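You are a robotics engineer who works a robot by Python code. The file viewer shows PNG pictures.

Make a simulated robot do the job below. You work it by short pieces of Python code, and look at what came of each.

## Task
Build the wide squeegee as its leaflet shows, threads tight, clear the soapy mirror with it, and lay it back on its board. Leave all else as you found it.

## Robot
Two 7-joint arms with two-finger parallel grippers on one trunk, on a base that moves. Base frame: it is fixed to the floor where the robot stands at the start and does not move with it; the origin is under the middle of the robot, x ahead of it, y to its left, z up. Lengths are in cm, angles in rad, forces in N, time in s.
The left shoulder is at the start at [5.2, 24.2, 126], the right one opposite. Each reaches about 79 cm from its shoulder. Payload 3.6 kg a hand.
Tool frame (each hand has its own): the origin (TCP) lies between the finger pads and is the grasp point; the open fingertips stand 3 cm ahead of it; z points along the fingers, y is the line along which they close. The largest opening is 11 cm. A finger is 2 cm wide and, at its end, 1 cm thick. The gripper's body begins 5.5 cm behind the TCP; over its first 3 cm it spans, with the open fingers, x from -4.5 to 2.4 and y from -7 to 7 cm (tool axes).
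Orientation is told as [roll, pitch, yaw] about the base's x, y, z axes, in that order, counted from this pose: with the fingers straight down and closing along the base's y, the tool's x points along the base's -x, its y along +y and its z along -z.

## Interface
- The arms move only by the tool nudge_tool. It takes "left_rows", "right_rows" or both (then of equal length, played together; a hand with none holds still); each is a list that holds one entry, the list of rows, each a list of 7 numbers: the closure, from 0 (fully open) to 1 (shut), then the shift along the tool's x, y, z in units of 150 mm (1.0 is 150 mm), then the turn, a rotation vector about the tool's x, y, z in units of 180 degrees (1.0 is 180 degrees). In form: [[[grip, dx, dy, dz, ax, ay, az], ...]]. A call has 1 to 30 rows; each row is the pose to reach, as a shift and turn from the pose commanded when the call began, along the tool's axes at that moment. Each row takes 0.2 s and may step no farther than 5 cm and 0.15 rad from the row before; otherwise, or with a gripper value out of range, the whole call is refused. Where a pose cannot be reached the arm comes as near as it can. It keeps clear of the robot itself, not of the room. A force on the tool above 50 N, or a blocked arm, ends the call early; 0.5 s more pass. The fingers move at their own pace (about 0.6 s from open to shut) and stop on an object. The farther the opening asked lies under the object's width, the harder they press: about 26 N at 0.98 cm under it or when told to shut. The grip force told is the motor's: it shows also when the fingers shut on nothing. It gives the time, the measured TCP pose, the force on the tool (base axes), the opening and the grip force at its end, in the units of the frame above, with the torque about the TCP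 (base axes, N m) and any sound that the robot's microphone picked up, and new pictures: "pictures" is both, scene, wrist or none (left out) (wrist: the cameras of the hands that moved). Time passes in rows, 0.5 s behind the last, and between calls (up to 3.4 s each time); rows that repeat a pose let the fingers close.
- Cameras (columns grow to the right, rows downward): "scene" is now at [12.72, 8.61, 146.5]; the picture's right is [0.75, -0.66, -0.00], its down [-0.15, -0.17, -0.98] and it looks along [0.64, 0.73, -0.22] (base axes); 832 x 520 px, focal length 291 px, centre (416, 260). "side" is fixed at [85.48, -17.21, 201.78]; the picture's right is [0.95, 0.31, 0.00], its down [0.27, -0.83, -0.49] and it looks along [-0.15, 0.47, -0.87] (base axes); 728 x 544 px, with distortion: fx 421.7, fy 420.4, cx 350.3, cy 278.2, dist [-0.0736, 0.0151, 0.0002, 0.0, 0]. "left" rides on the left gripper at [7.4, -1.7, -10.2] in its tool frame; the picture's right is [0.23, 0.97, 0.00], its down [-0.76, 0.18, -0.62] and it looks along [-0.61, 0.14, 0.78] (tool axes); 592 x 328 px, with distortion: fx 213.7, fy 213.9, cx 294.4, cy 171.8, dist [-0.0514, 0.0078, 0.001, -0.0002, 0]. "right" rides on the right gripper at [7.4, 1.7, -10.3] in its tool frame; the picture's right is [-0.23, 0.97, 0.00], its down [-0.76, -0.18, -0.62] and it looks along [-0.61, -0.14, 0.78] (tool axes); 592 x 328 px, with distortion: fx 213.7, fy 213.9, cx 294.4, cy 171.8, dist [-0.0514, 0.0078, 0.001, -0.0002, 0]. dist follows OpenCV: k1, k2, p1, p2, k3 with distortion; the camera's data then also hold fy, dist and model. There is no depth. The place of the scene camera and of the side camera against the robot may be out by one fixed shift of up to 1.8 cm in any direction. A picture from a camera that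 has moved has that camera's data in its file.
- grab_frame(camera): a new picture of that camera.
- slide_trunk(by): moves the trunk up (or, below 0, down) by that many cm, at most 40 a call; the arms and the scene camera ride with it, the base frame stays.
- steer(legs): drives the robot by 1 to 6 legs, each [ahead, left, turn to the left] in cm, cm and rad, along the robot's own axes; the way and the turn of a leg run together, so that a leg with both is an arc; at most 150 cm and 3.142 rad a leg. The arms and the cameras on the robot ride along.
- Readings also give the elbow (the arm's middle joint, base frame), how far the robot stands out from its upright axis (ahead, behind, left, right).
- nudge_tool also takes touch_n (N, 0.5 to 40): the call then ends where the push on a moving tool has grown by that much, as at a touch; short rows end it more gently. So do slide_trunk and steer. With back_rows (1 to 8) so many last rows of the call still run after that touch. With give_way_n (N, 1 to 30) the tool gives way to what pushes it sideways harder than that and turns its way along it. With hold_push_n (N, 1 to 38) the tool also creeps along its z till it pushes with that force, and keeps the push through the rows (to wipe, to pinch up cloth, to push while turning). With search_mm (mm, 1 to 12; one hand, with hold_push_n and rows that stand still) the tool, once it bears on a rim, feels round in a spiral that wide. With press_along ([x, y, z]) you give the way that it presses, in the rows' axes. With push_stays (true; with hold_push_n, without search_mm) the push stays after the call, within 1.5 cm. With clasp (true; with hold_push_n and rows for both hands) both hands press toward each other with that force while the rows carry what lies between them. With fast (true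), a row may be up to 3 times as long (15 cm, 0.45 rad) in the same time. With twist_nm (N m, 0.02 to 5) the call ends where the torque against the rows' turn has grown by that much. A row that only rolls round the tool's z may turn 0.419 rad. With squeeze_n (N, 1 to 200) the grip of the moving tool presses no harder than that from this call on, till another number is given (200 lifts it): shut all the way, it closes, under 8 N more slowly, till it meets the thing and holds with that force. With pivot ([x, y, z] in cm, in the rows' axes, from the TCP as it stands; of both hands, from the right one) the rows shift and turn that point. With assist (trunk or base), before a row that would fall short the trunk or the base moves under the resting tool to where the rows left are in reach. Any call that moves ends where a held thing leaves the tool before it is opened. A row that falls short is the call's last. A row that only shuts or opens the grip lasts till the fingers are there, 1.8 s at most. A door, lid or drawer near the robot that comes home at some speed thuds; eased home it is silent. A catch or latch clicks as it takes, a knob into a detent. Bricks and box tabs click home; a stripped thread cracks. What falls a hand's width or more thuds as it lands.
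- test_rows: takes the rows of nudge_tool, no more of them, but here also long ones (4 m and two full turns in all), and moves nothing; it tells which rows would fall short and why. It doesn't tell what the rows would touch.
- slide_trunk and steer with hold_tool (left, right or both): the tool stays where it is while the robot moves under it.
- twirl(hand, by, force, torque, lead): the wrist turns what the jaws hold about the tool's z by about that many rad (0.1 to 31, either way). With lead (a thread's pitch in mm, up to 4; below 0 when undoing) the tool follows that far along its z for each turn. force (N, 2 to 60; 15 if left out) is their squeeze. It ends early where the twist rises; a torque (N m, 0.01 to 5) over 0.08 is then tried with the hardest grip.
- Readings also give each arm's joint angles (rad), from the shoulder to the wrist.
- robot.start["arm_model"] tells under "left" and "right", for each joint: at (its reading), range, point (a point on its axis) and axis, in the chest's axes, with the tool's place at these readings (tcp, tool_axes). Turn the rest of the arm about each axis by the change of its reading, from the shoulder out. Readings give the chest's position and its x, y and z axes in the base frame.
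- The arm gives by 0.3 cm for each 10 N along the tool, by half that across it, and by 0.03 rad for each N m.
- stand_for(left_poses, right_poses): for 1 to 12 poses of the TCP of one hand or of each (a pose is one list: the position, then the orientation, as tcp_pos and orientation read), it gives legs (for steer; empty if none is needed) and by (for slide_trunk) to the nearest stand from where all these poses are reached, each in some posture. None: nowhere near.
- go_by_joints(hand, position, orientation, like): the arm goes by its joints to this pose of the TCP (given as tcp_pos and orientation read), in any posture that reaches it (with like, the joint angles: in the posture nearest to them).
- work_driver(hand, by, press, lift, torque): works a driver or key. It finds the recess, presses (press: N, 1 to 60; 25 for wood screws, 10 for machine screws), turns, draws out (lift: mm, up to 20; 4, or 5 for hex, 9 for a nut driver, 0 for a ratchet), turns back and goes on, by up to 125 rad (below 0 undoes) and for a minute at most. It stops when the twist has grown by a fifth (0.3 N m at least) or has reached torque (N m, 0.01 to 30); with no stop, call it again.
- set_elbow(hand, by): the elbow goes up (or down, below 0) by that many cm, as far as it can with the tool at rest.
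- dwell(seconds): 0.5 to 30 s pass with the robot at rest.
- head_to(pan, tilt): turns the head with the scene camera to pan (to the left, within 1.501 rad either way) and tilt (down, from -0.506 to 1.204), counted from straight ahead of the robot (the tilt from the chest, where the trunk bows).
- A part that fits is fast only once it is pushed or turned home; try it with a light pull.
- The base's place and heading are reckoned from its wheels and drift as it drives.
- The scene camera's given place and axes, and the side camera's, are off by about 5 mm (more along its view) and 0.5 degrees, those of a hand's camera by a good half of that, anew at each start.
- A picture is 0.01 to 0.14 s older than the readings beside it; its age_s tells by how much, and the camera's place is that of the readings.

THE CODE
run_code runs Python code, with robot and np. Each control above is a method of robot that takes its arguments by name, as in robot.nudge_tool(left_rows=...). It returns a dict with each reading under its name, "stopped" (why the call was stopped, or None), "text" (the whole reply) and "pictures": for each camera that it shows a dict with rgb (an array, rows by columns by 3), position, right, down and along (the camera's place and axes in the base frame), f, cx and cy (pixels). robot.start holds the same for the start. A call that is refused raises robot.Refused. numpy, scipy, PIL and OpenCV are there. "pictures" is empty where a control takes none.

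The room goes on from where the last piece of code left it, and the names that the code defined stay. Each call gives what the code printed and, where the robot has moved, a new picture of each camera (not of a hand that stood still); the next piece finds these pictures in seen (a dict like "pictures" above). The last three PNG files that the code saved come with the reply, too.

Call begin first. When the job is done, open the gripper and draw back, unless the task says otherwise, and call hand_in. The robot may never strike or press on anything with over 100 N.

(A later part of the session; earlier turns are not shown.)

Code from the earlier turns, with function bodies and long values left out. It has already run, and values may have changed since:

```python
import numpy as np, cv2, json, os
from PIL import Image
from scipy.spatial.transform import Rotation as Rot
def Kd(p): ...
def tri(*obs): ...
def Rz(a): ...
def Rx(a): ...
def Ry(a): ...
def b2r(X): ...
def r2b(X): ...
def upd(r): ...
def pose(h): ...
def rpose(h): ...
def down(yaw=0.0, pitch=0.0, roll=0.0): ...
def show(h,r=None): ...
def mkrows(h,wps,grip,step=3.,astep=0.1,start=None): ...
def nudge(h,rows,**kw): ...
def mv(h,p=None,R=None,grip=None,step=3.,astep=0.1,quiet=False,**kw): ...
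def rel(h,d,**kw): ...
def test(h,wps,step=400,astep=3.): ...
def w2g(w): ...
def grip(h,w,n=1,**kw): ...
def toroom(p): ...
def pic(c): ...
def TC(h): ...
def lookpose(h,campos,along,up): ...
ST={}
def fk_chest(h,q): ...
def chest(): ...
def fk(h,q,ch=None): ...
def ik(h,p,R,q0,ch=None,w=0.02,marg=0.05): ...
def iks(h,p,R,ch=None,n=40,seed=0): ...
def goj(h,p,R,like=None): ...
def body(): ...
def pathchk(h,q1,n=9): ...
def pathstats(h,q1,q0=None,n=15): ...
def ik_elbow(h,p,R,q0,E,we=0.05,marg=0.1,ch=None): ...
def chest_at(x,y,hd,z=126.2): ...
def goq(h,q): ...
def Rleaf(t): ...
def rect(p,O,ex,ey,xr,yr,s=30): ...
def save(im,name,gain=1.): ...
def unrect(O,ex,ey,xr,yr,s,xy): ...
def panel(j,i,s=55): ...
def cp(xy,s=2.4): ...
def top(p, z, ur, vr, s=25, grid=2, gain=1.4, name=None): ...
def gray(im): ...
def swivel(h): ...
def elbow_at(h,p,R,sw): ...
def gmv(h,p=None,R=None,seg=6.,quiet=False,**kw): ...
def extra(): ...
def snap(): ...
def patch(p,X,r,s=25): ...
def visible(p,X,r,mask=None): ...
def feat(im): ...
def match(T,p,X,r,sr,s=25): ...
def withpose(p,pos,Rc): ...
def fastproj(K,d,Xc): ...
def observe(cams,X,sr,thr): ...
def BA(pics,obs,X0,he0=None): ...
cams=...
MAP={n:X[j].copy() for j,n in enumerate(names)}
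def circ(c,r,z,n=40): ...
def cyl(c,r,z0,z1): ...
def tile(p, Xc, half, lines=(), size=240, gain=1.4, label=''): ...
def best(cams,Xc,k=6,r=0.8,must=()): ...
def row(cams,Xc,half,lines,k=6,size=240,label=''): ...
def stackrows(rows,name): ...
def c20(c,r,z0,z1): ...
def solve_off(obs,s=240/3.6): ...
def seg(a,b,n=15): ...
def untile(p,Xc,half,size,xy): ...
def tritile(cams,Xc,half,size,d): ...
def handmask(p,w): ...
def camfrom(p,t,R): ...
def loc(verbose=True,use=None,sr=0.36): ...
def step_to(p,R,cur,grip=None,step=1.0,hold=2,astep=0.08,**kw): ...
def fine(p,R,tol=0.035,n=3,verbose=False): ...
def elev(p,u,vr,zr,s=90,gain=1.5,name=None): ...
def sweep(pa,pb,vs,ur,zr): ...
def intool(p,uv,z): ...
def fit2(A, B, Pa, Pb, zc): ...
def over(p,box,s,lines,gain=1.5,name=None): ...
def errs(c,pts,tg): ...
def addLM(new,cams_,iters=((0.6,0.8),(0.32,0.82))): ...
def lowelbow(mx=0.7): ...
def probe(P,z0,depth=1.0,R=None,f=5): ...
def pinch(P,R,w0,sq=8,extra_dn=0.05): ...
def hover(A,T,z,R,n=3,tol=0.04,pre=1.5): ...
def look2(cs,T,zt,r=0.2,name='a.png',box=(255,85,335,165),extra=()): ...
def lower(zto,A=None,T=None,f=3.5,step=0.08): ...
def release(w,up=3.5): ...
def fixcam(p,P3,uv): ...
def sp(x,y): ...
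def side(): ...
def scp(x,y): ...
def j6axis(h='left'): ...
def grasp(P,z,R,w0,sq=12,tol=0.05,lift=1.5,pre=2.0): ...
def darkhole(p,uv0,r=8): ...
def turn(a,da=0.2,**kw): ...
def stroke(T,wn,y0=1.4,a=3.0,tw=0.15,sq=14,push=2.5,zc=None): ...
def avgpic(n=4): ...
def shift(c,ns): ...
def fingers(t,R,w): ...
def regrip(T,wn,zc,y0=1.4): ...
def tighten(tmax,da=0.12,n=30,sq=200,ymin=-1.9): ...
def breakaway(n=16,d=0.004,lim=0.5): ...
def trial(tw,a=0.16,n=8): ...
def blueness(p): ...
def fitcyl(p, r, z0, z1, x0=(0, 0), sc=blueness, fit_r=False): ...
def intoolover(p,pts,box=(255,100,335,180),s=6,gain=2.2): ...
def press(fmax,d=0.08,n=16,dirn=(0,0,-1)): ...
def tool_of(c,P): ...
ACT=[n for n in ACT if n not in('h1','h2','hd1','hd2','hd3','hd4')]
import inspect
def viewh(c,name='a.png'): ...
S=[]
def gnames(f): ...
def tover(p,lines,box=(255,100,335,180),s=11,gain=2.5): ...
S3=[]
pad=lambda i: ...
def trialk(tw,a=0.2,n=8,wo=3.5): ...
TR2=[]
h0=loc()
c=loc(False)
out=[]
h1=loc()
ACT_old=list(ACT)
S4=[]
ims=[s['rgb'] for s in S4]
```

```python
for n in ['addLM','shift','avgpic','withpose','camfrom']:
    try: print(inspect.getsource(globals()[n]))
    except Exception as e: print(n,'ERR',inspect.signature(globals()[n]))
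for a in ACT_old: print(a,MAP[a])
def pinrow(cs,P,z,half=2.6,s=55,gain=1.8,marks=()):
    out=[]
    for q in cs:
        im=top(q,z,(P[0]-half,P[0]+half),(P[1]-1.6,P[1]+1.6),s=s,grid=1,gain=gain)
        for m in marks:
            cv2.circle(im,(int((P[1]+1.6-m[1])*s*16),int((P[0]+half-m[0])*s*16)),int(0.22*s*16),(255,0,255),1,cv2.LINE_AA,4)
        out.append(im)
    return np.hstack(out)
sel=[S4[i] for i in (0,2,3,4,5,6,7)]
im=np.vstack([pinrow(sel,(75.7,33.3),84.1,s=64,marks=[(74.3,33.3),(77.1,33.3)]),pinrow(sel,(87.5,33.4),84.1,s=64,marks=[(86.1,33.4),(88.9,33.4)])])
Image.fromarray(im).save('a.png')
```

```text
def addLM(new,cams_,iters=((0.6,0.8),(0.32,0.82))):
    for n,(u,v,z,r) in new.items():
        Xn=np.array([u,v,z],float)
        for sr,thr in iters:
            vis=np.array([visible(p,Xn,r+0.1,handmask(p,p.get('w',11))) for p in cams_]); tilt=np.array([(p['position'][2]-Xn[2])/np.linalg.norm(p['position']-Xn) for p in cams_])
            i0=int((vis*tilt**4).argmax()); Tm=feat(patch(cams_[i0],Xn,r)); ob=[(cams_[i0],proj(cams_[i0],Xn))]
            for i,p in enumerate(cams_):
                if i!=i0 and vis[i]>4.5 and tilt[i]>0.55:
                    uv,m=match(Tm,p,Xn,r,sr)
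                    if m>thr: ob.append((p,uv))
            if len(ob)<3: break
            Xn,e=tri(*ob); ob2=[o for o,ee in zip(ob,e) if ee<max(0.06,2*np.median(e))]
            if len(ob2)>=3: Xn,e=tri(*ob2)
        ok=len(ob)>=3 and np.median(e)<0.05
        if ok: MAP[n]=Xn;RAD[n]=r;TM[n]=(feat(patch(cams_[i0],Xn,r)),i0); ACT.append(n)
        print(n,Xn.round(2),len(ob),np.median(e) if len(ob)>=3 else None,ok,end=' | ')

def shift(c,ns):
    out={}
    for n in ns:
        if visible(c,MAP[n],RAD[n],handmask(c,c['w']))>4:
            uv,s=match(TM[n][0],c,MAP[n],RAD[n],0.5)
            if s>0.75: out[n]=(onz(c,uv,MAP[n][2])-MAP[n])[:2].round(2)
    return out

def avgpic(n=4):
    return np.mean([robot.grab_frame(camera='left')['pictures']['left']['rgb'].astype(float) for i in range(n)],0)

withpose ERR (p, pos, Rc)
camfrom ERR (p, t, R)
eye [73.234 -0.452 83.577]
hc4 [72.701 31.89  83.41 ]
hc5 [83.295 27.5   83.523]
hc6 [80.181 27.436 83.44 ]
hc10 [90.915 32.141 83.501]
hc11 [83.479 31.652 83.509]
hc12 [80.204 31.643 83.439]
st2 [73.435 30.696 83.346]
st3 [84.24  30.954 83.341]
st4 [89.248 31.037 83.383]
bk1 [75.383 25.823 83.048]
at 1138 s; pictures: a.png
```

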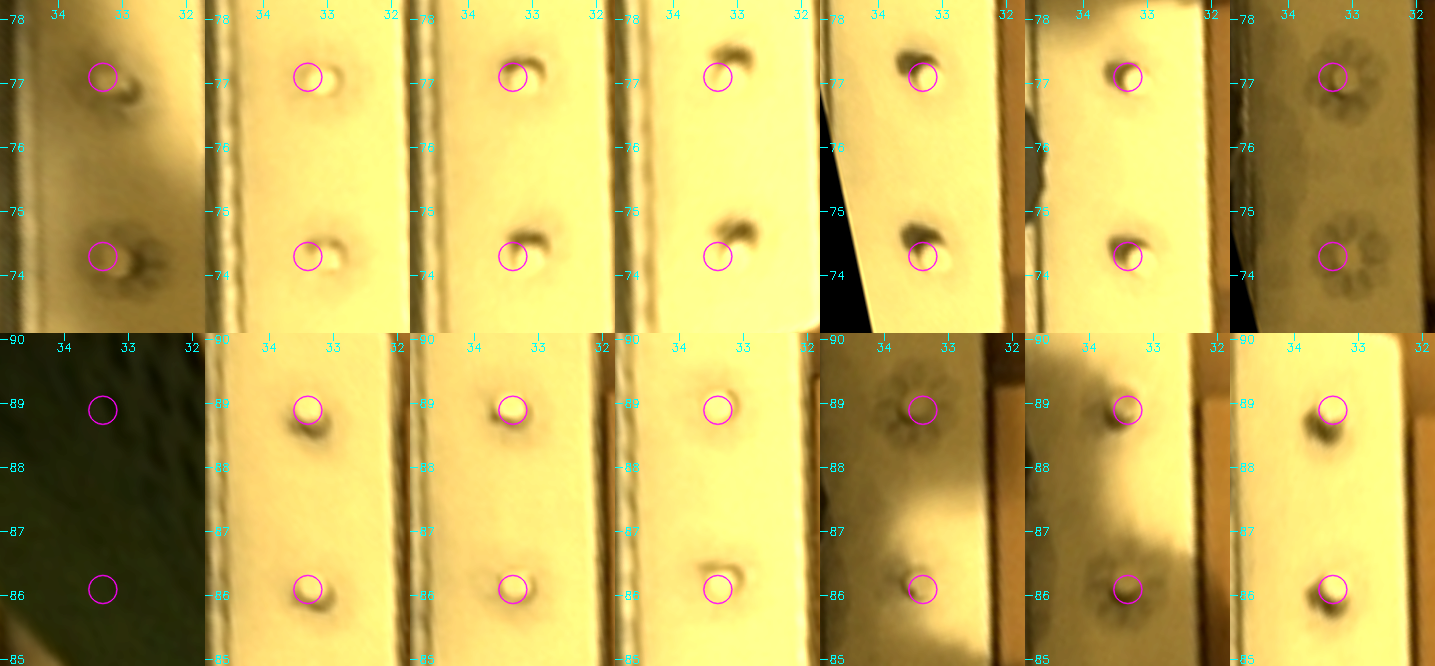

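```python
for q in S4: print(shift(q,['hc4','hc10','st2','st3','st4','bk1']))
addLM({'n1':(76.1,36.1,85.9,0.55),'n2':(87.0,36.3,85.9,0.55),'k4':(72.8,31.9,83.45,0.6),'k10':(91.0,32.2,83.45,0.6),'bk2':(75.8,11.8,83.1,0.9),'st1':(78.45,30.75,83.35,0.6)},S4+S3)
print(); print(ACT)
allc=cams+S+S3+S4
def box(c,L,Wd,th,z,n=8):
    e1=np.array([np.cos(th),np.sin(th)]); e2=np.array([-e1[1],e1[0]]); C=[np.array(c)+a*L/2*e1+b*Wd/2*e2 for a,b in ((1,1),(1,-1),(-1,-1),(-1,1),(1,1))]
    return np.vstack([seg(np.r_[C[i],z],np.r_[C[i+1],z],n if i%2 else max(3,int(n*Wd/L)+1)) for i in range(4)])
PA=np.array([71.6,23.9]); thA=-0.95
ln=[box(PA,5.0,2.2,thA,84.3),box(PA,5.0,2.2,thA,82.72)]
idx=best(allc,np.r_[PA,83.5],12)
ts=[tile(allc[i],np.r_[PA,83.5],3.4,ln,size=360,gain=1.8,label='#%d'%i) for i in idx[:8]]
Image.fromarray(np.vstack([np.hstack(ts[:4]),np.hstack(ts[4:8])])).save('a.png')
```

```text
{'hc4': array([0.17, 0.04])}
{}
{'hc4': array([ 0.2 , -0.12]), 'hc10': array([0.14, 0.06]), 'st2': array([ 0.01, -0.  ]), 'st4': array([0., 0.])}
{'hc4': array([ 0.14, -0.1 ]), 'hc10': array([0.14, 0.08]), 'st2': array([-0.  , -0.02]), 'st4': array([0.02, 0.04])}
{'hc4': array([ 0.15, -0.13]), 'hc10': array([0.1 , 0.02]), 'st2': array([-0.  , -0.03]), 'st4': array([0.01, 0.02])}
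{'hc4': array([ 0.12, -0.06]), 'hc10': array([0.14, 0.17]), 'st2': array([0.02, 0.04]), 'bk1': array([ 0.02, -0.01])}
{'hc4': array([ 0.12, -0.1 ]), 'hc10': array([0.22, 0.08]), 'st2': array([ 0.01, -0.01]), 'st4': array([0.07, 0.03])}
{'hc4': array([ 0.29, -0.11]), 'hc10': array([0.17, 0.07]), 'st3': array([ 0.06, -0.03]), 'st4': array([-0.  ,  0.01]), 'bk1': array([ 0.11, -0.04])}
{'hc10': array([0.14, 0.19]), 'st4': array([-0.05,  0.15])}
n1 [76.1 36.1 85.9] 2 None False | n2 [86.93 36.21 85.99] 4 0.060000000000000005 False | k4 [72.56 32.04 83.51] 6 0.04 True | k10 [90.91 32.2  83.58] 9 0.060000000000000005 False | bk2 [75.8 11.8 83.1] 2 None False | st1 [78.38 30.86 83.44] 9 0.05 False | 
['eye', 'st2', 'st3', 'st4', 'bk1', 'k4']
at 1138 s; pictures: a.png
```

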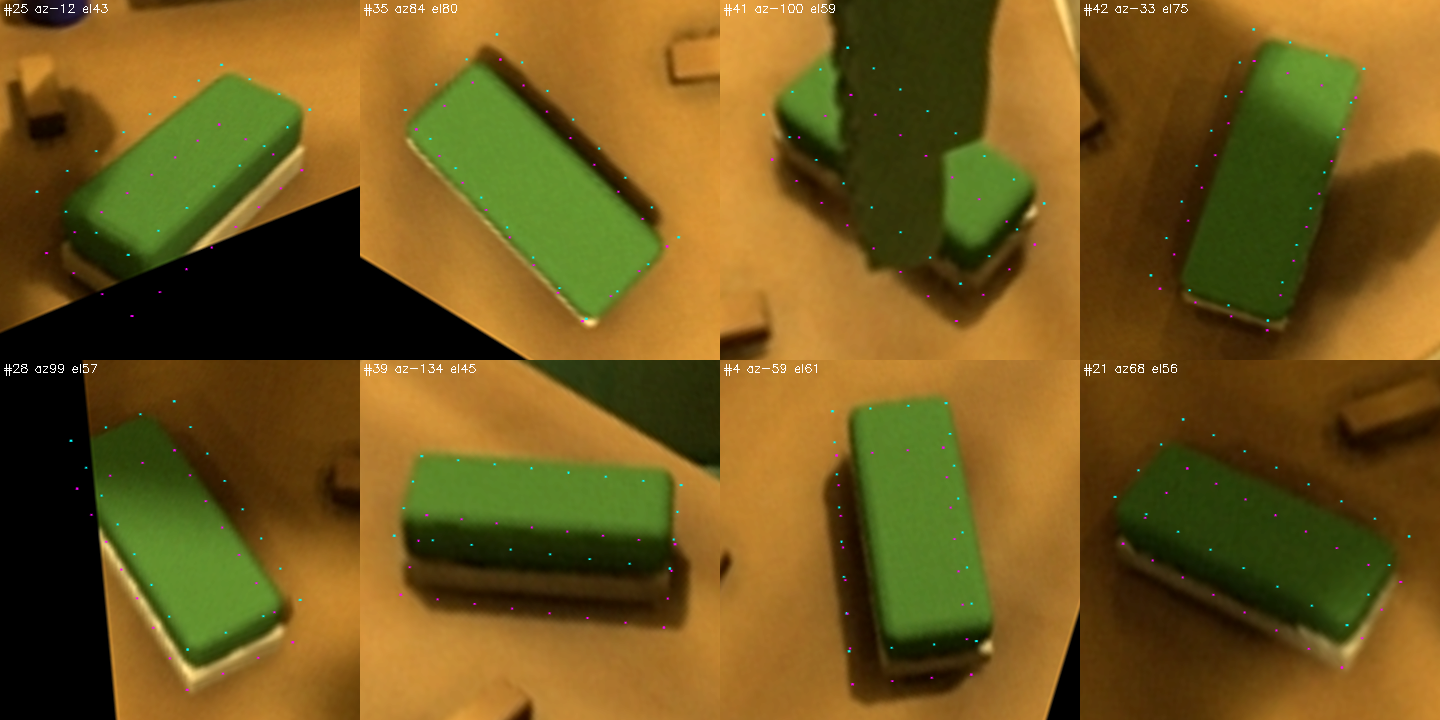

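```python
ACT.remove('k4'); MAP['hc4']=MAP['hc4']+[0.16,-0.10,0]; MAP['hc10']=MAP['hc10']+[0.15,0.09,0]; ACT+=['hc4','hc10']
from scipy.optimize import least_squares, minimize
def greenness(p):
    f=p['rgb'].astype(float); g=(f[...,1]-f[...,0])/(f[...,1]+f[...,0]+6)
    return np.clip((g-0.02)/0.12+0.0,0,1)
dirs=np.array([[np.cos(a)*np.cos(e),np.sin(a)*np.cos(e),np.sin(e)] for a in np.linspace(0,2*np.pi,12,endpoint=False) for e in (-0.6,0,0.5,1.0,1.57)])
def rbox(c,th,L,Wd,z0,z1,r):
    Rz=Rot.from_rotvec([0,0,th]).as_matrix(); C=np.array([[a*(L/2-r),b*(Wd/2-r),z] for a in (1,-1) for b in (1,-1) for z in (z0,z1-r)])
    P=(C[:,None,:]+r*dirs[None]).reshape(-1,3); P[:,2]=np.maximum(P[:,2],z0); return P@Rz.T+[c[0],c[1],0]
def silimg(uv,x0,y0,w,h,Sx=6):
    im=np.zeros((h*Sx,w*Sx),np.uint8); q=((uv-[x0,y0]+.5)*Sx-.5)
    cv2.fillConvexPoly(im,cv2.convexHull((q*16).astype(np.int32)),255,cv2.LINE_AA,4); return cv2.resize(im,(w,h),interpolation=cv2.INTER_AREA)/255
def camproj(p,P):
    K,d=Kd(p); return fastproj(K,d,(P-p['position'])@np.stack([p['right'],p['down'],p['along']],1))
def fitsil(cs,model,x0,steps,sc,pad=5):
    D=[]
    for p in cs:
        uv=camproj(p,model(x0)); a=np.maximum(np.floor(uv.min(0)).astype(int)-pad,0); b=np.minimum(np.ceil(uv.max(0)).astype(int)+pad,[592,328])
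        hm=np.asarray(handmask(p,p.get('w',11)))[a[1]:b[1],a[0]:b[0]]; D.append((p,a,b-a,sc(p)[a[1]:b[1],a[0]:b[0]],hm))
    def res(y):
        P=model(x0+y*steps); return np.concatenate([((silimg(camproj(p,P),a[0],a[1],wh[0],wh[1])-G)*(hm>0)).ravel() for p,a,wh,G,hm in D])
    def jac(y): return np.stack([(res(y+e*.5)-res(y-e*.5)) for e in np.eye(len(y))],1)
    s=least_squares(res,np.zeros(len(x0)),jac=jac,max_nfev=15,loss='soft_l1',f_scale=0.5); return x0+s.x*steps,s.cost
hm=handmask(S4[0],5); print(np.asarray(hm).dtype,np.asarray(hm)[20,20],np.asarray(hm)[300,300])
Image.fromarray(np.hstack([(greenness(allc[35])*255).astype(np.uint8),(greenness(allc[42])*255).astype(np.uint8)])).save('a.png')
```

```text
uint8 1 0
at 1138 s; pictures: a.png
```

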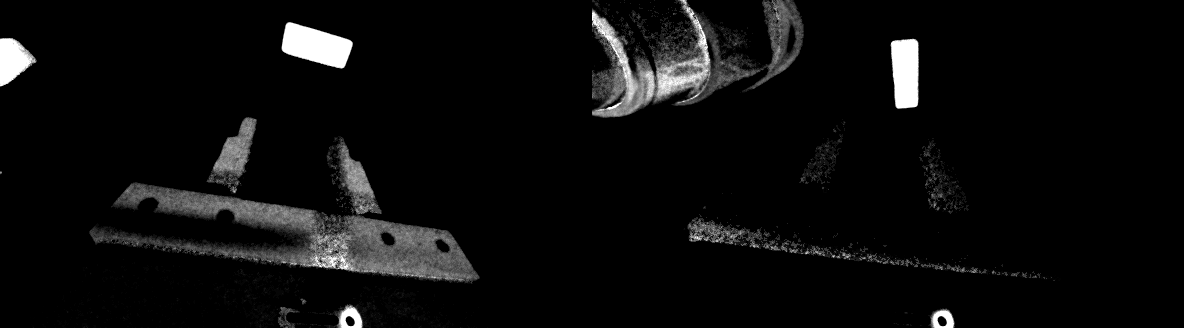

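```python
def greenness(p):
    f=p['rgb'].astype(float); g=(f[...,1]-f[...,0])/(f[...,1]+f[...,0]+4)
    return np.clip((g+0.10)/0.24,0,1)
padm=lambda x: rbox(x[:2],x[2],x[3],x[4],x[5],x[6],0.25)
stp=np.array([.08,.08,.03,.1,.1,.1,.1])
ia=[35,42,39,4,21,40,25]
xa,cst=fitsil([allc[i] for i in ia],padm,np.array([71.5,23.68,-0.93,5.0,2.0,83.6,84.4]),stp,greenness); print(xa,cst)
ib=best(allc,np.array([91.3,9.3,83.8]),8); print(ib)
xb,cst=fitsil([allc[i] for i in ib],padm,np.array([91.1,9.3,0.1,5.0,2.0,83.6,84.4]),stp,greenness); print(xb,cst)
def ptiles(x,ii): return np.hstack([tile(allc[i],np.r_[x[:2],83.6],3.3,[box(x[:2],x[3],x[4],x[2],x[5]),box(x[:2],x[3],x[4],x[2],x[5]-0.5)],size=288,gain=1.8,label='#%d'%i) for i in ii])
Image.fromarray(np.vstack([ptiles(xa,ia[:5]),ptiles(xb,ib[:5])])).save('a.png')
```

```text
[71.408 23.679 -0.888  4.88   1.957 83.646 84.484] 205.9172797631669
[17, 11, 13, 22, 24, 23, 25, 2]
[91.257  9.484 -0.25   4.864  1.847 83.734 84.551] 252.32766639257363
at 1138 s; pictures: a.png
```

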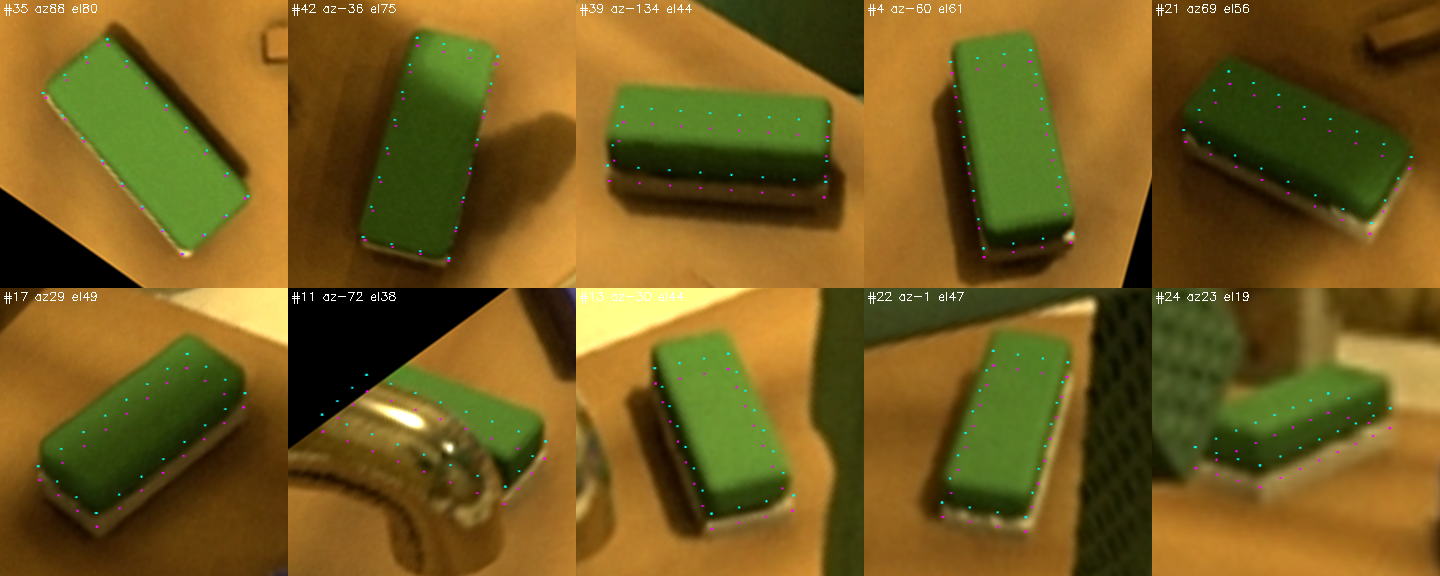

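```python
PA=np.array([71.42,23.68]); Rp=down(-0.89+np.pi/2)
gmv('left',(PA[0],PA[1],90.5),Rp,grip=w2g(6.2),quiet=True); lowelbow()
g0,g1,g2=grasp(PA,86.2,Rp,6.2,sq=22,lift=1.5,pre=2.2)
def inhand_pad(g,zt):
    t,R=g['tcp']
    def model(x):
        P=rbox((x[0],x[1]),np.pi/2+x[2],4.9,1.96,-zt-0.88,-zt,0.25); P[:,2]*=-1; return t+P@R.T
    G=dict(g); 
    x,cst=fitsil([G],model,np.zeros(3),np.array([.06,.06,.03]),greenness2); return x,cst,model
def greenness2(p):
    f=p['rgb'].astype(float); g=(f[...,1]-f[...,0])/(f[...,1]+f[...,0]+4)
    return np.clip((g+0.10)/0.24,0,1)
zt=g1['tcp'][0][2]-84.48; print(zt)
x,cst,model=inhand_pad(g2,zt); print(x,cst)
t,R=g2['tcp']
def padlines(x,zt):
    L=[]
    for z in (zt+0.25,zt+1.0,zt+1.76):
        L.append(box(x[:2],5.0,2.0,np.pi/2+x[2],z,12))
    return L
Image.fromarray(tover(g2,padlines(x,zt),box=(240,100,350,180),s=12,gain=2.2)).save('b.png')
```

```text
fine [71.447 23.727 88.52 ] [ 0.    -0.003  0.677] err [-0.027 -0.047 -0.12 ] [-0.002  0.002  0.004]
fine [71.311 23.771 85.96 ] [-0.009  0.001  0.678] err [ 0.109 -0.091  0.24 ] [0.008 0.005 0.003]
t=1148.2 left room p=[71.316 23.78  85.91 ] o=[-0.009  0.001  0.678] F=[-0.208  0.238 -0.3  ] M=[0.003 0.045 0.   ] w=4.95 gf=21.3 elbow=[ 43.97   16.077 100.98 ] q=[-0.026, -0.058, 0.801, 1.915, 0.86, -2.292, 1.236] stopped=None
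loc (reading only) [71.316 23.78  85.91 ] [-0.009  0.001  0.678]
t=1149.7 left room p=[71.211 23.76  87.58 ] o=[-0.009  0.001  0.678] F=[-0.223  0.015 -0.1  ] M=[-0.017  0.01   0.01 ] w=4.95 gf=21.5 elbow=[ 44.172  14.997 100.71 ] q=[0.005, -0.08, 0.833, 1.963, 0.892, -2.389, 1.262] stopped=None
loc (reading only) [71.211 23.76  87.58 ] [-0.009  0.001  0.678]
1.4299999999999784
[-0.04   0.152  0.003] 7.113842572941683
at 1150 s; pictures: scene, left, side, a.png, b.png
```

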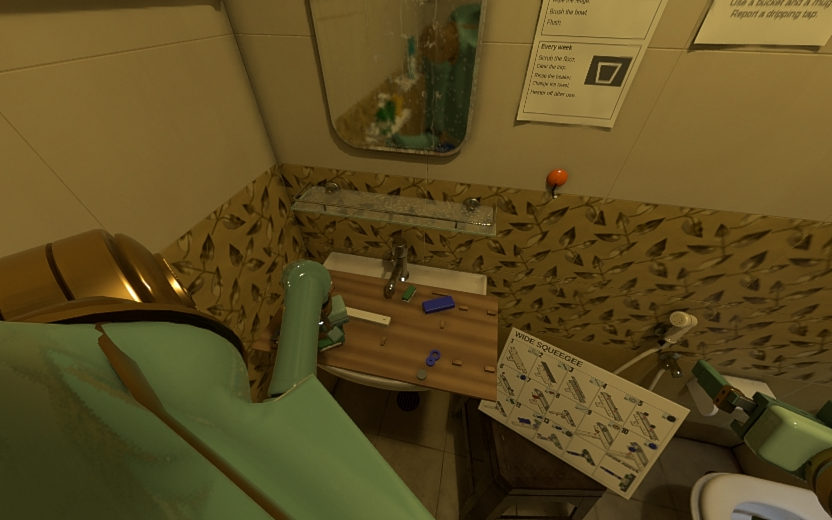

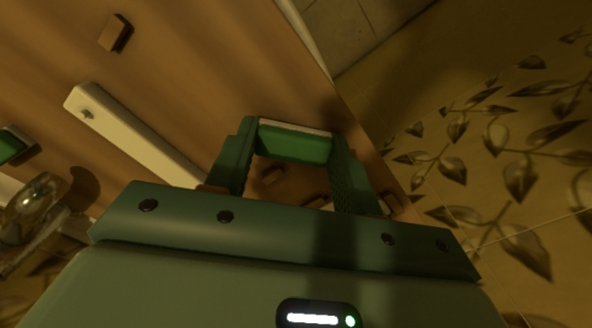

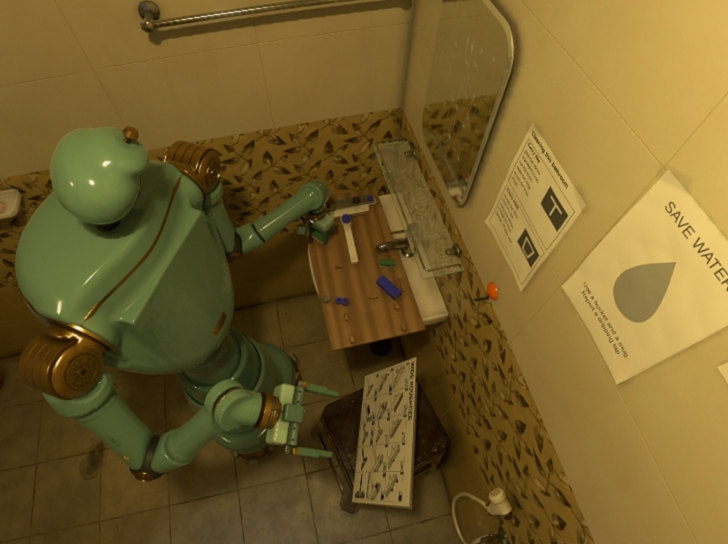

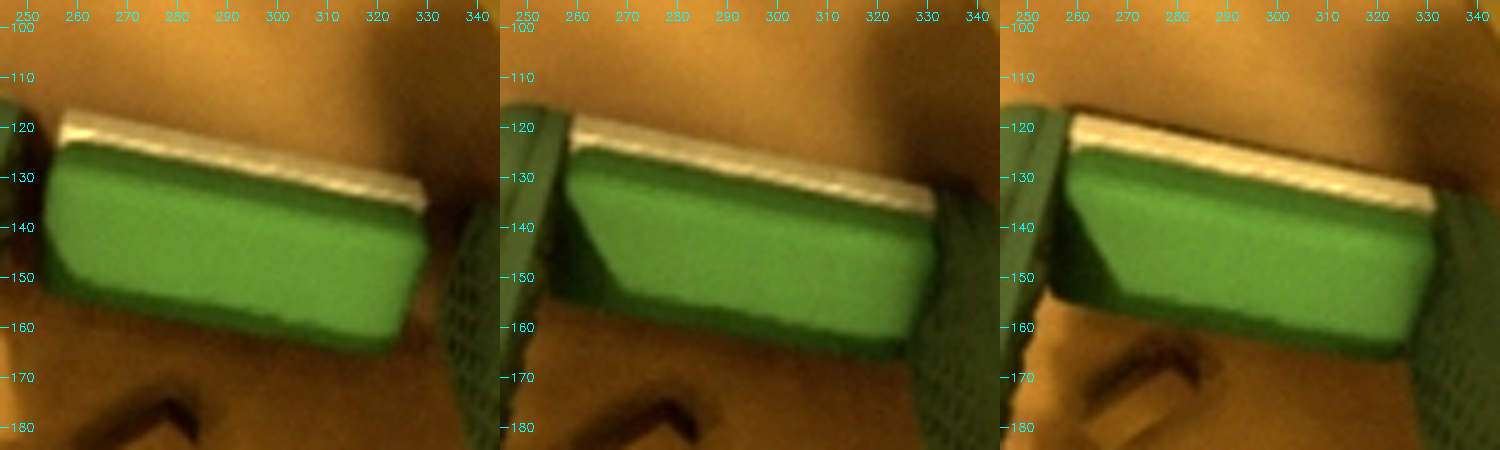

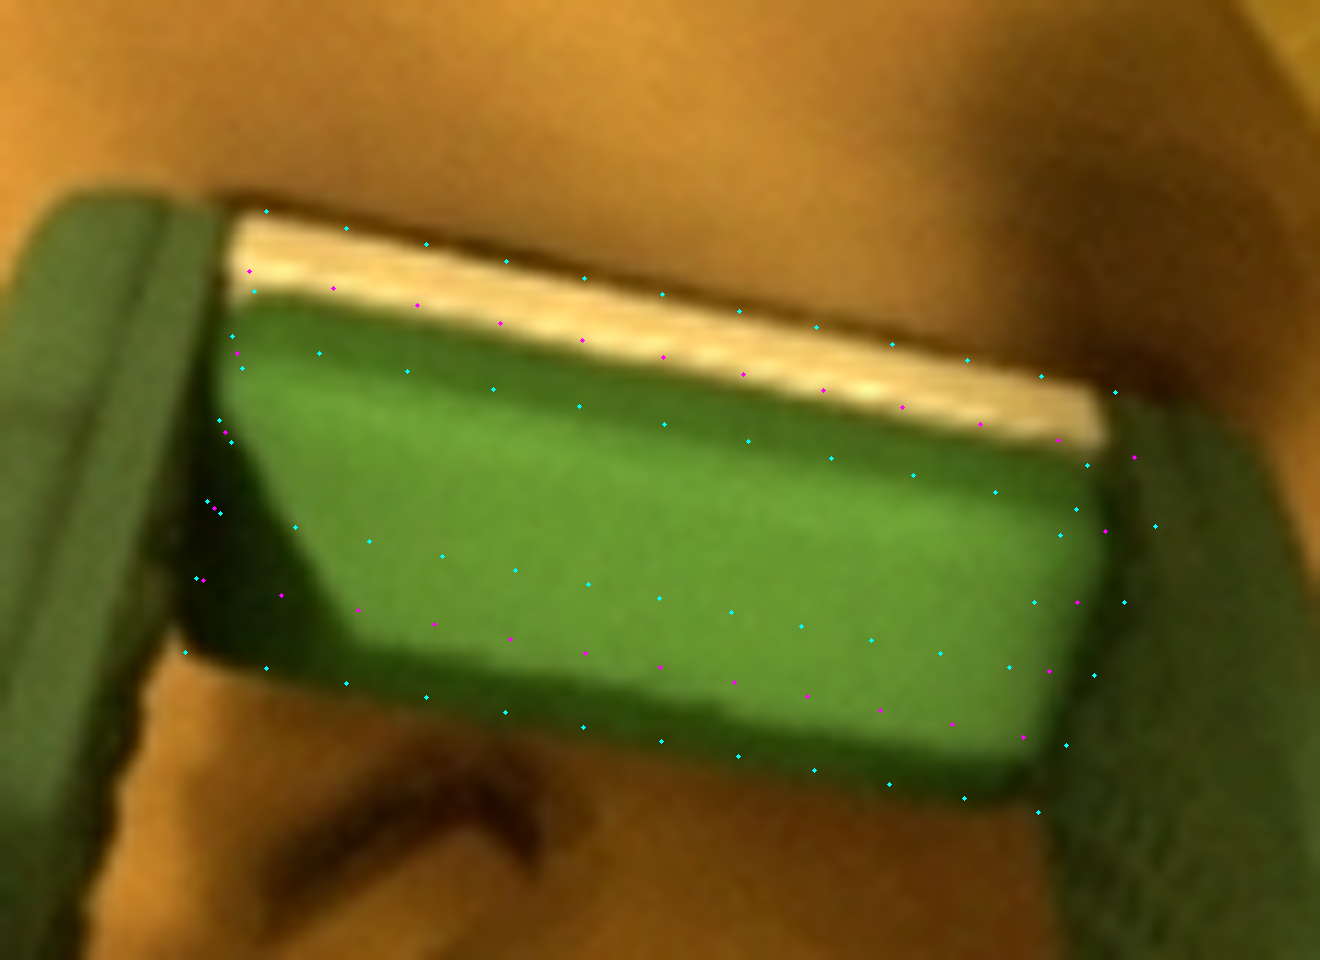

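```python
A=np.array([-0.04,0.04,3.19]); PL=np.array([75.68,33.165]); PR=np.array([87.5,33.39]); Rp=down(np.pi/2+0.017)
rel('left',(0,0,3.5),quiet=True)
print(test('left',[(np.array([PL[0],PL[1],90.5]),Rp),(np.array([PL[0],PL[1],86.6]),Rp)]))
gmv('left',(PL[0],PL[1],90.8),Rp,quiet=True,step=1.5); lowelbow()
c0=loc()
c1,c=hover(A,PL,87.65,Rp,pre=1.5); show('left')
e1=np.array([np.cos(0.019),np.sin(0.019)])
pins=lambda P:[circ(P+k*1.39*e1,0.22,z,13) for k in (1,-1) for z in (84.1,83.45)]
Image.fromarray(np.vstack([over(q,(235,85,355,150),9,pins(PL),gain=2) for q in (c0,c)])).save('a.png')
```

```text
every row is in reach
loc [75.823 33.137 90.814] [ 0.001 -0.002  1.592] corr [-0.14  0.08 -0.08] n 3 med 0.34
hover [75.788 33.119 87.685] [-0.007 -0.004  1.589] err [-0.091 -0.007]
t=1157.6 left room p=[75.801 33.136 87.77 ] o=[-0.008 -0.004  1.589] F=[0.101 0.173 0.7  ] M=[-0.004  0.014  0.01 ] w=4.95 gf=21.8 elbow=[ 52.424  16.421 101.77 ] q=[0.234, 0.077, 1.122, 1.691, 0.714, -2.309, 1.801] stopped=None
at 1158 s; pictures: scene, left, side, a.png
```

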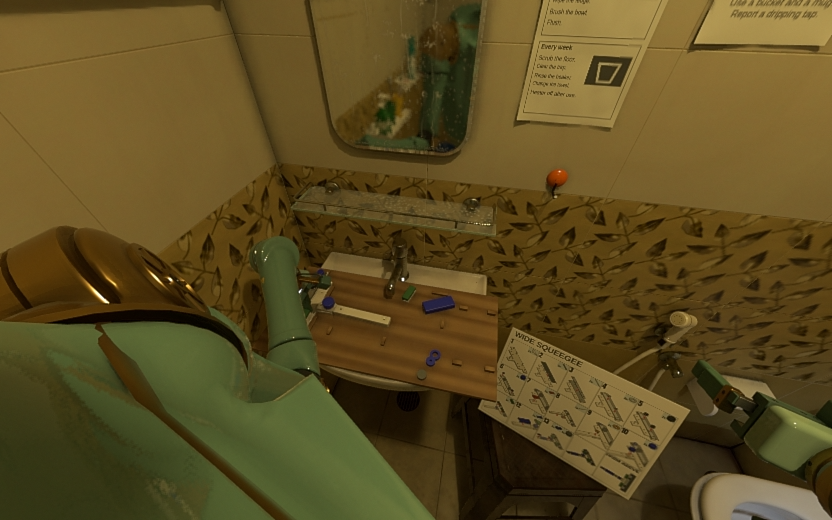

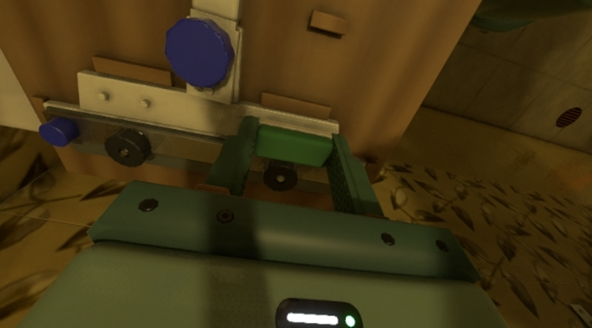

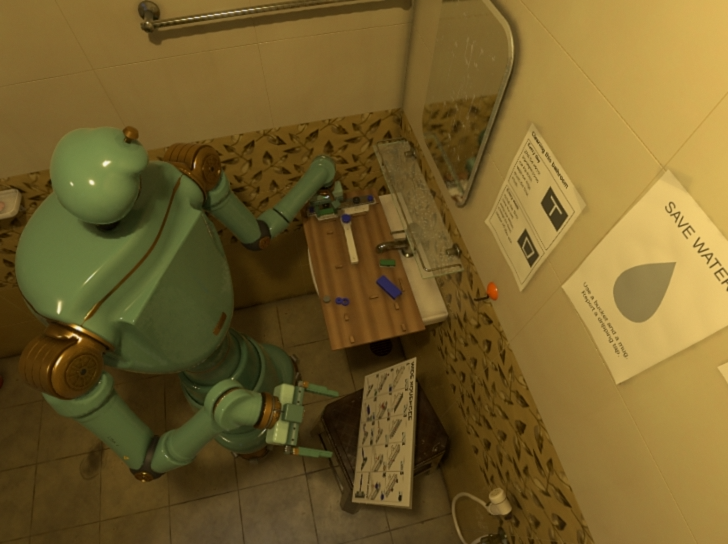

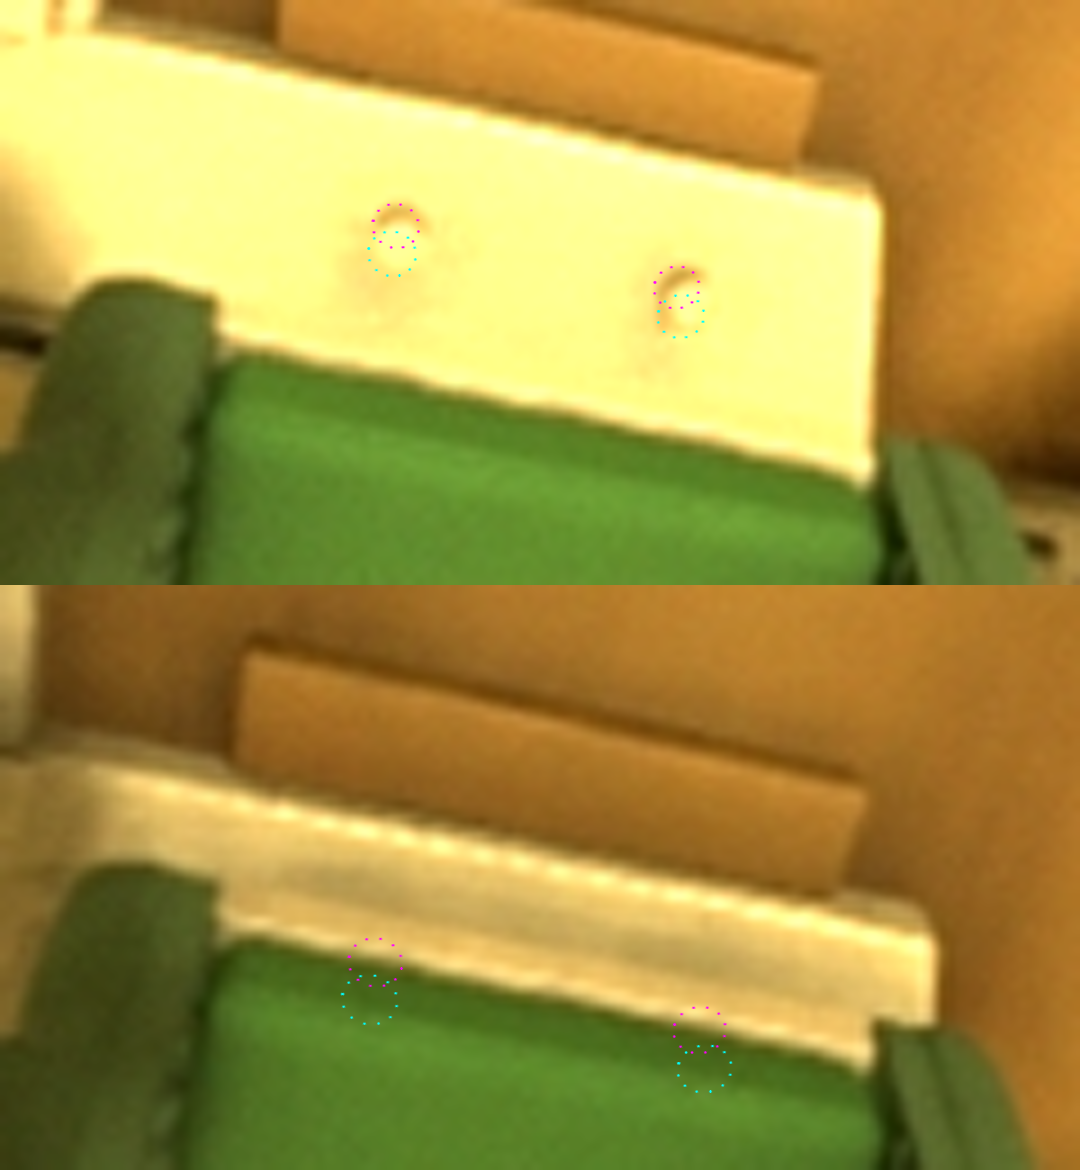

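```python
def lower2(zto,A,T,f=3.5,step=0.06,k=0.35):
    # like lower, but with a gentler sideways correction
    c=loc(False); t,Rm=c['tcp']; T2=(t+Rm@A)[:2]+k/0.7*(np.array(T)-(t+Rm@A)[:2])
    c,st=lower(zto,A,T2,f=f,step=step); t,Rm=c['tcp']; print('   err',np.array(T)-(t+Rm@A)[:2]); return c,st
c2,st=lower2(87.42,A,PL)
if not st: c3,st=lower2(86.6,A,PL,f=4)
```

```text
lower [75.645 33.036 87.419] F [-0.366  0.562 -0.1  ]  [0.094 0.082] 
   err [0.05  0.077]
lower [75.773 33.129 87.032] F [-1.023 -0.559  0.4  ] stopped [-0.091 -0.052] ose now lies on the row's line, as far along as the tool got
   err [-0.067 -0.013]
at 1161 s; pictures: scene, left, side
```

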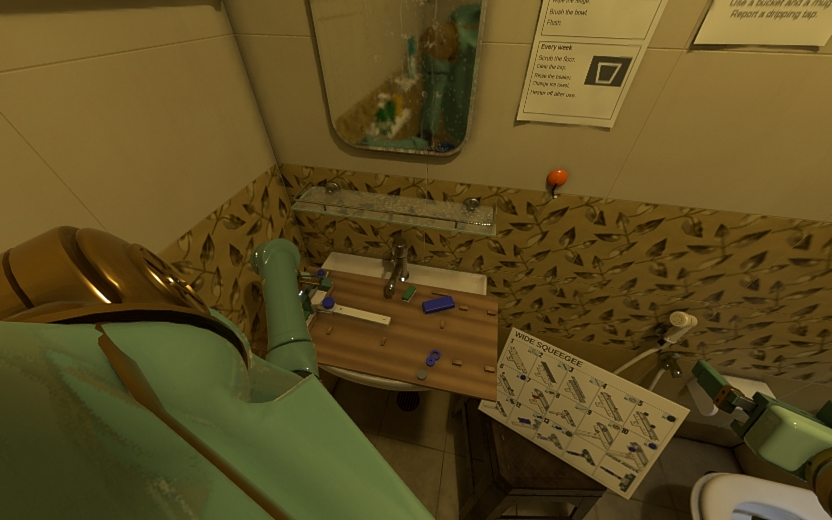

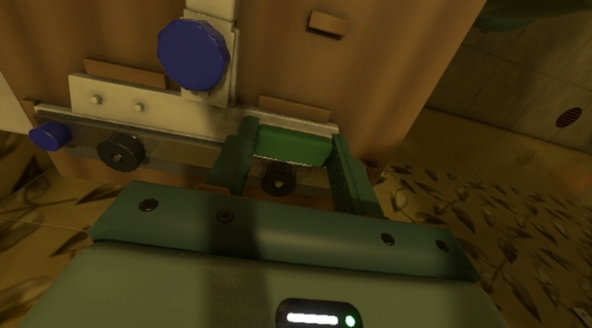

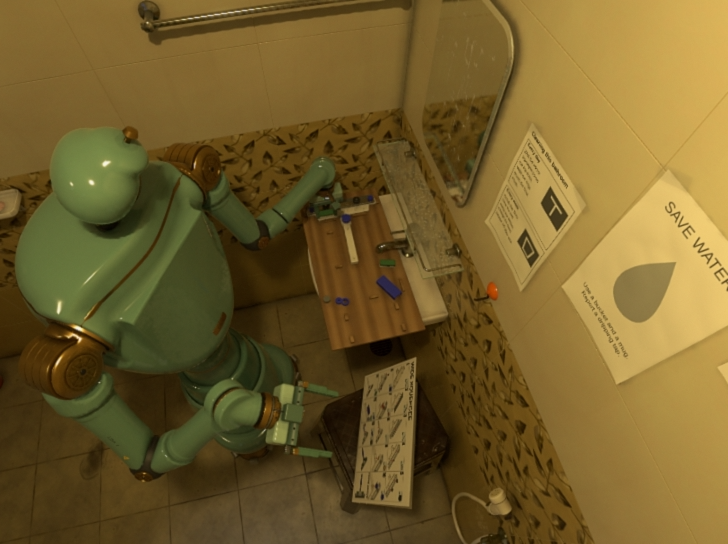

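```python
c=press(15,d=0.07,n=14); show('left'); t,Rm=c['tcp']; print(PL-(t+Rm@A)[:2])
Image.fromarray(tover(c,padlines((-0.04,0.04,0),zt),box=(240,100,350,180),s=10,gain=1.8)).save('b.png')
```

```text
5 heard: snap
[(87.03, -0.0), (86.99, 0.1), (86.95, 0.5), (86.78, -0.0), (86.76, 0.8), (86.71, 2.5), (86.71, 2.3), (86.74, 5.0), (86.74, 5.8), (86.71, 8.4), (86.72, 8.3), (86.71, 10.7), (86.71, 10.2), (86.74, 12.9)]
t=1171.1 left room p=[75.651 33.236 86.77 ] o=[-0.005 -0.001  1.589] F=[-2.267  0.285 12.9  ] M=[-0.11   0.227 -0.04 ] w=4.95 gf=21.4 elbow=[ 52.198  16.53  101.94 ] q=[0.218, 0.08, 1.114, 1.662, 0.702, -2.262, 1.785] stopped=None
[0.066 0.011]
at 1171 s; pictures: scene, left, side, b.png
```

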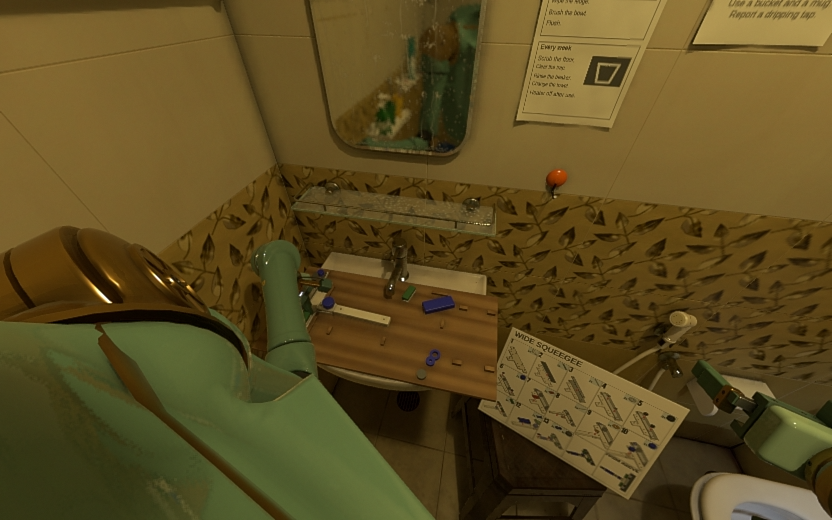

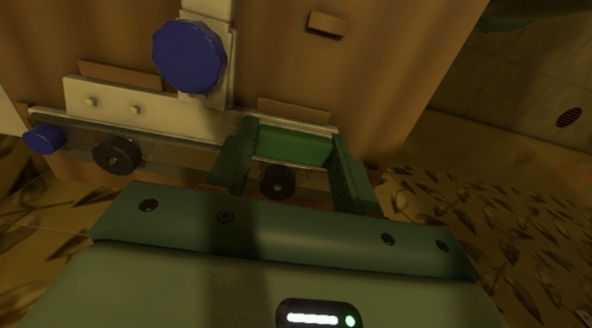

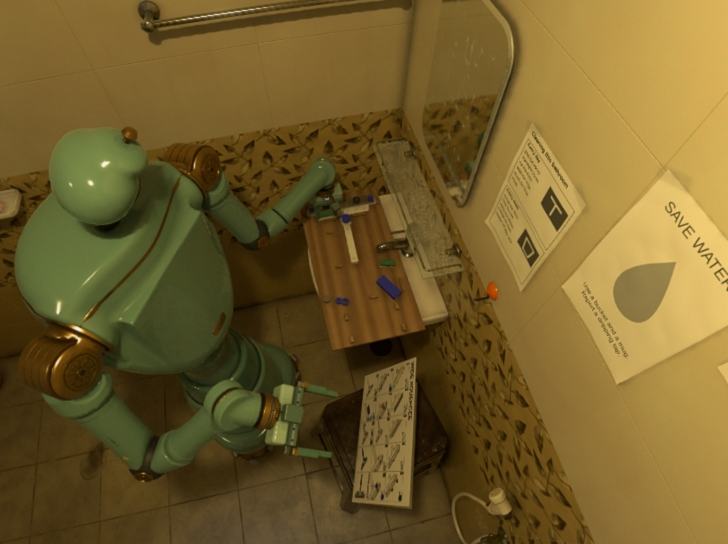

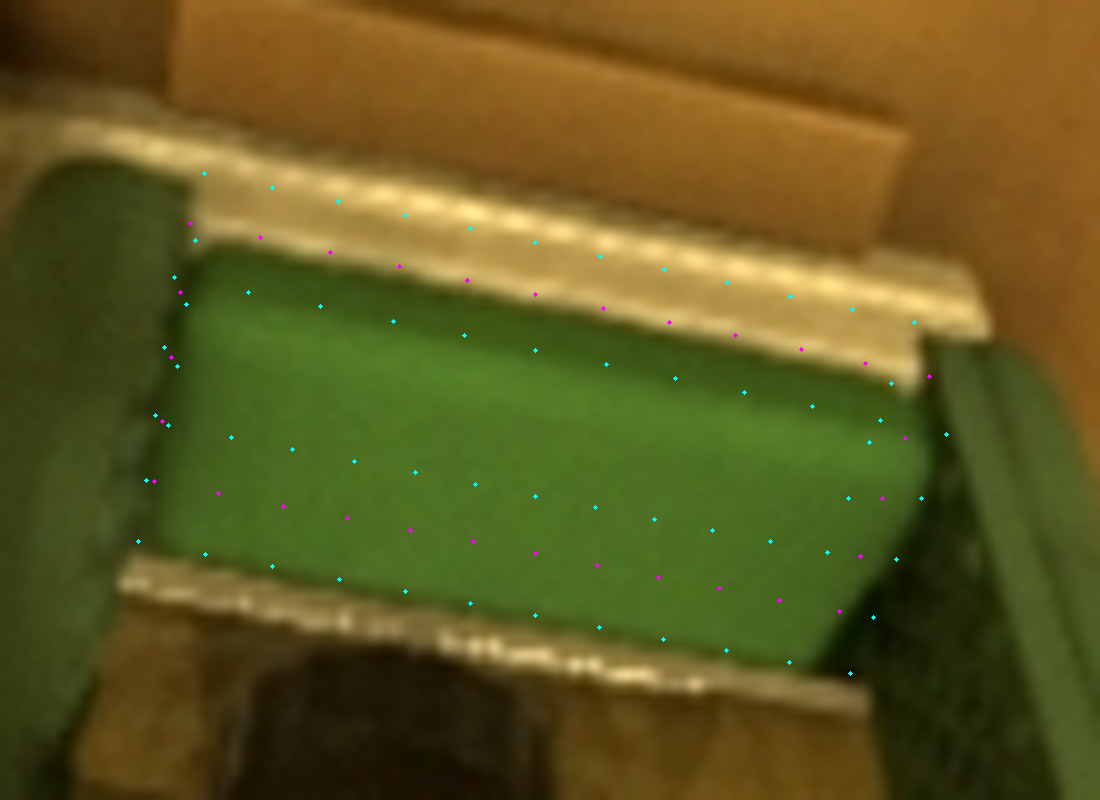

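```python
rel('left',(0,0,0.55),quiet=True); show('left')
release(5.8,up=4.5)
c=loc()
allc=cams+S+S3+S4
Xc=np.array([92,13,88.]); idx=best(allc,Xc,12,r=4); print(idx)
sp=np.array([[89.5,14.1,84.6],[89.6,14.1,86],[90.5,14.1,86.9],[93,14.1,87.1],[97,14.1,87.1]])
ln=[np.vstack([seg(sp[i],sp[i+1],5) for i in range(4)]),np.vstack([seg((93.2,14.2,93.5),(100.5,14.2,93.5),8),circ((89.5,14.1),1.1,84.6,13)])]
ts=[tile(allc[i],Xc,9,ln,size=360,gain=1.8,label='#%d'%i) for i in idx[:8]]
ts+=[np.zeros((360,360,3),np.uint8)]*(8-len(ts))
Image.fromarray(np.vstack([np.hstack(ts[:4]),np.hstack(ts[4:8])])).save('a.png')
```

```text
t=1171.6 left room p=[75.678 33.243 86.77 ] o=[-0.005 -0.001  1.589] F=[-3.326 -0.138  1.1  ] M=[-0.034  0.101 -0.07 ] w=4.95 gf=21.9 elbow=[ 52.3    16.586 101.99 ] q=[0.222, 0.077, 1.115, 1.667, 0.7, -2.267, 1.785] stopped=None
loc [75.66  33.134 91.176] [-0.005  0.     1.586] corr [-0.08 -0.06 -0.03] n 4 med 0.23
[10, 23]
at 1175 s; pictures: scene, left, side, a.png
```

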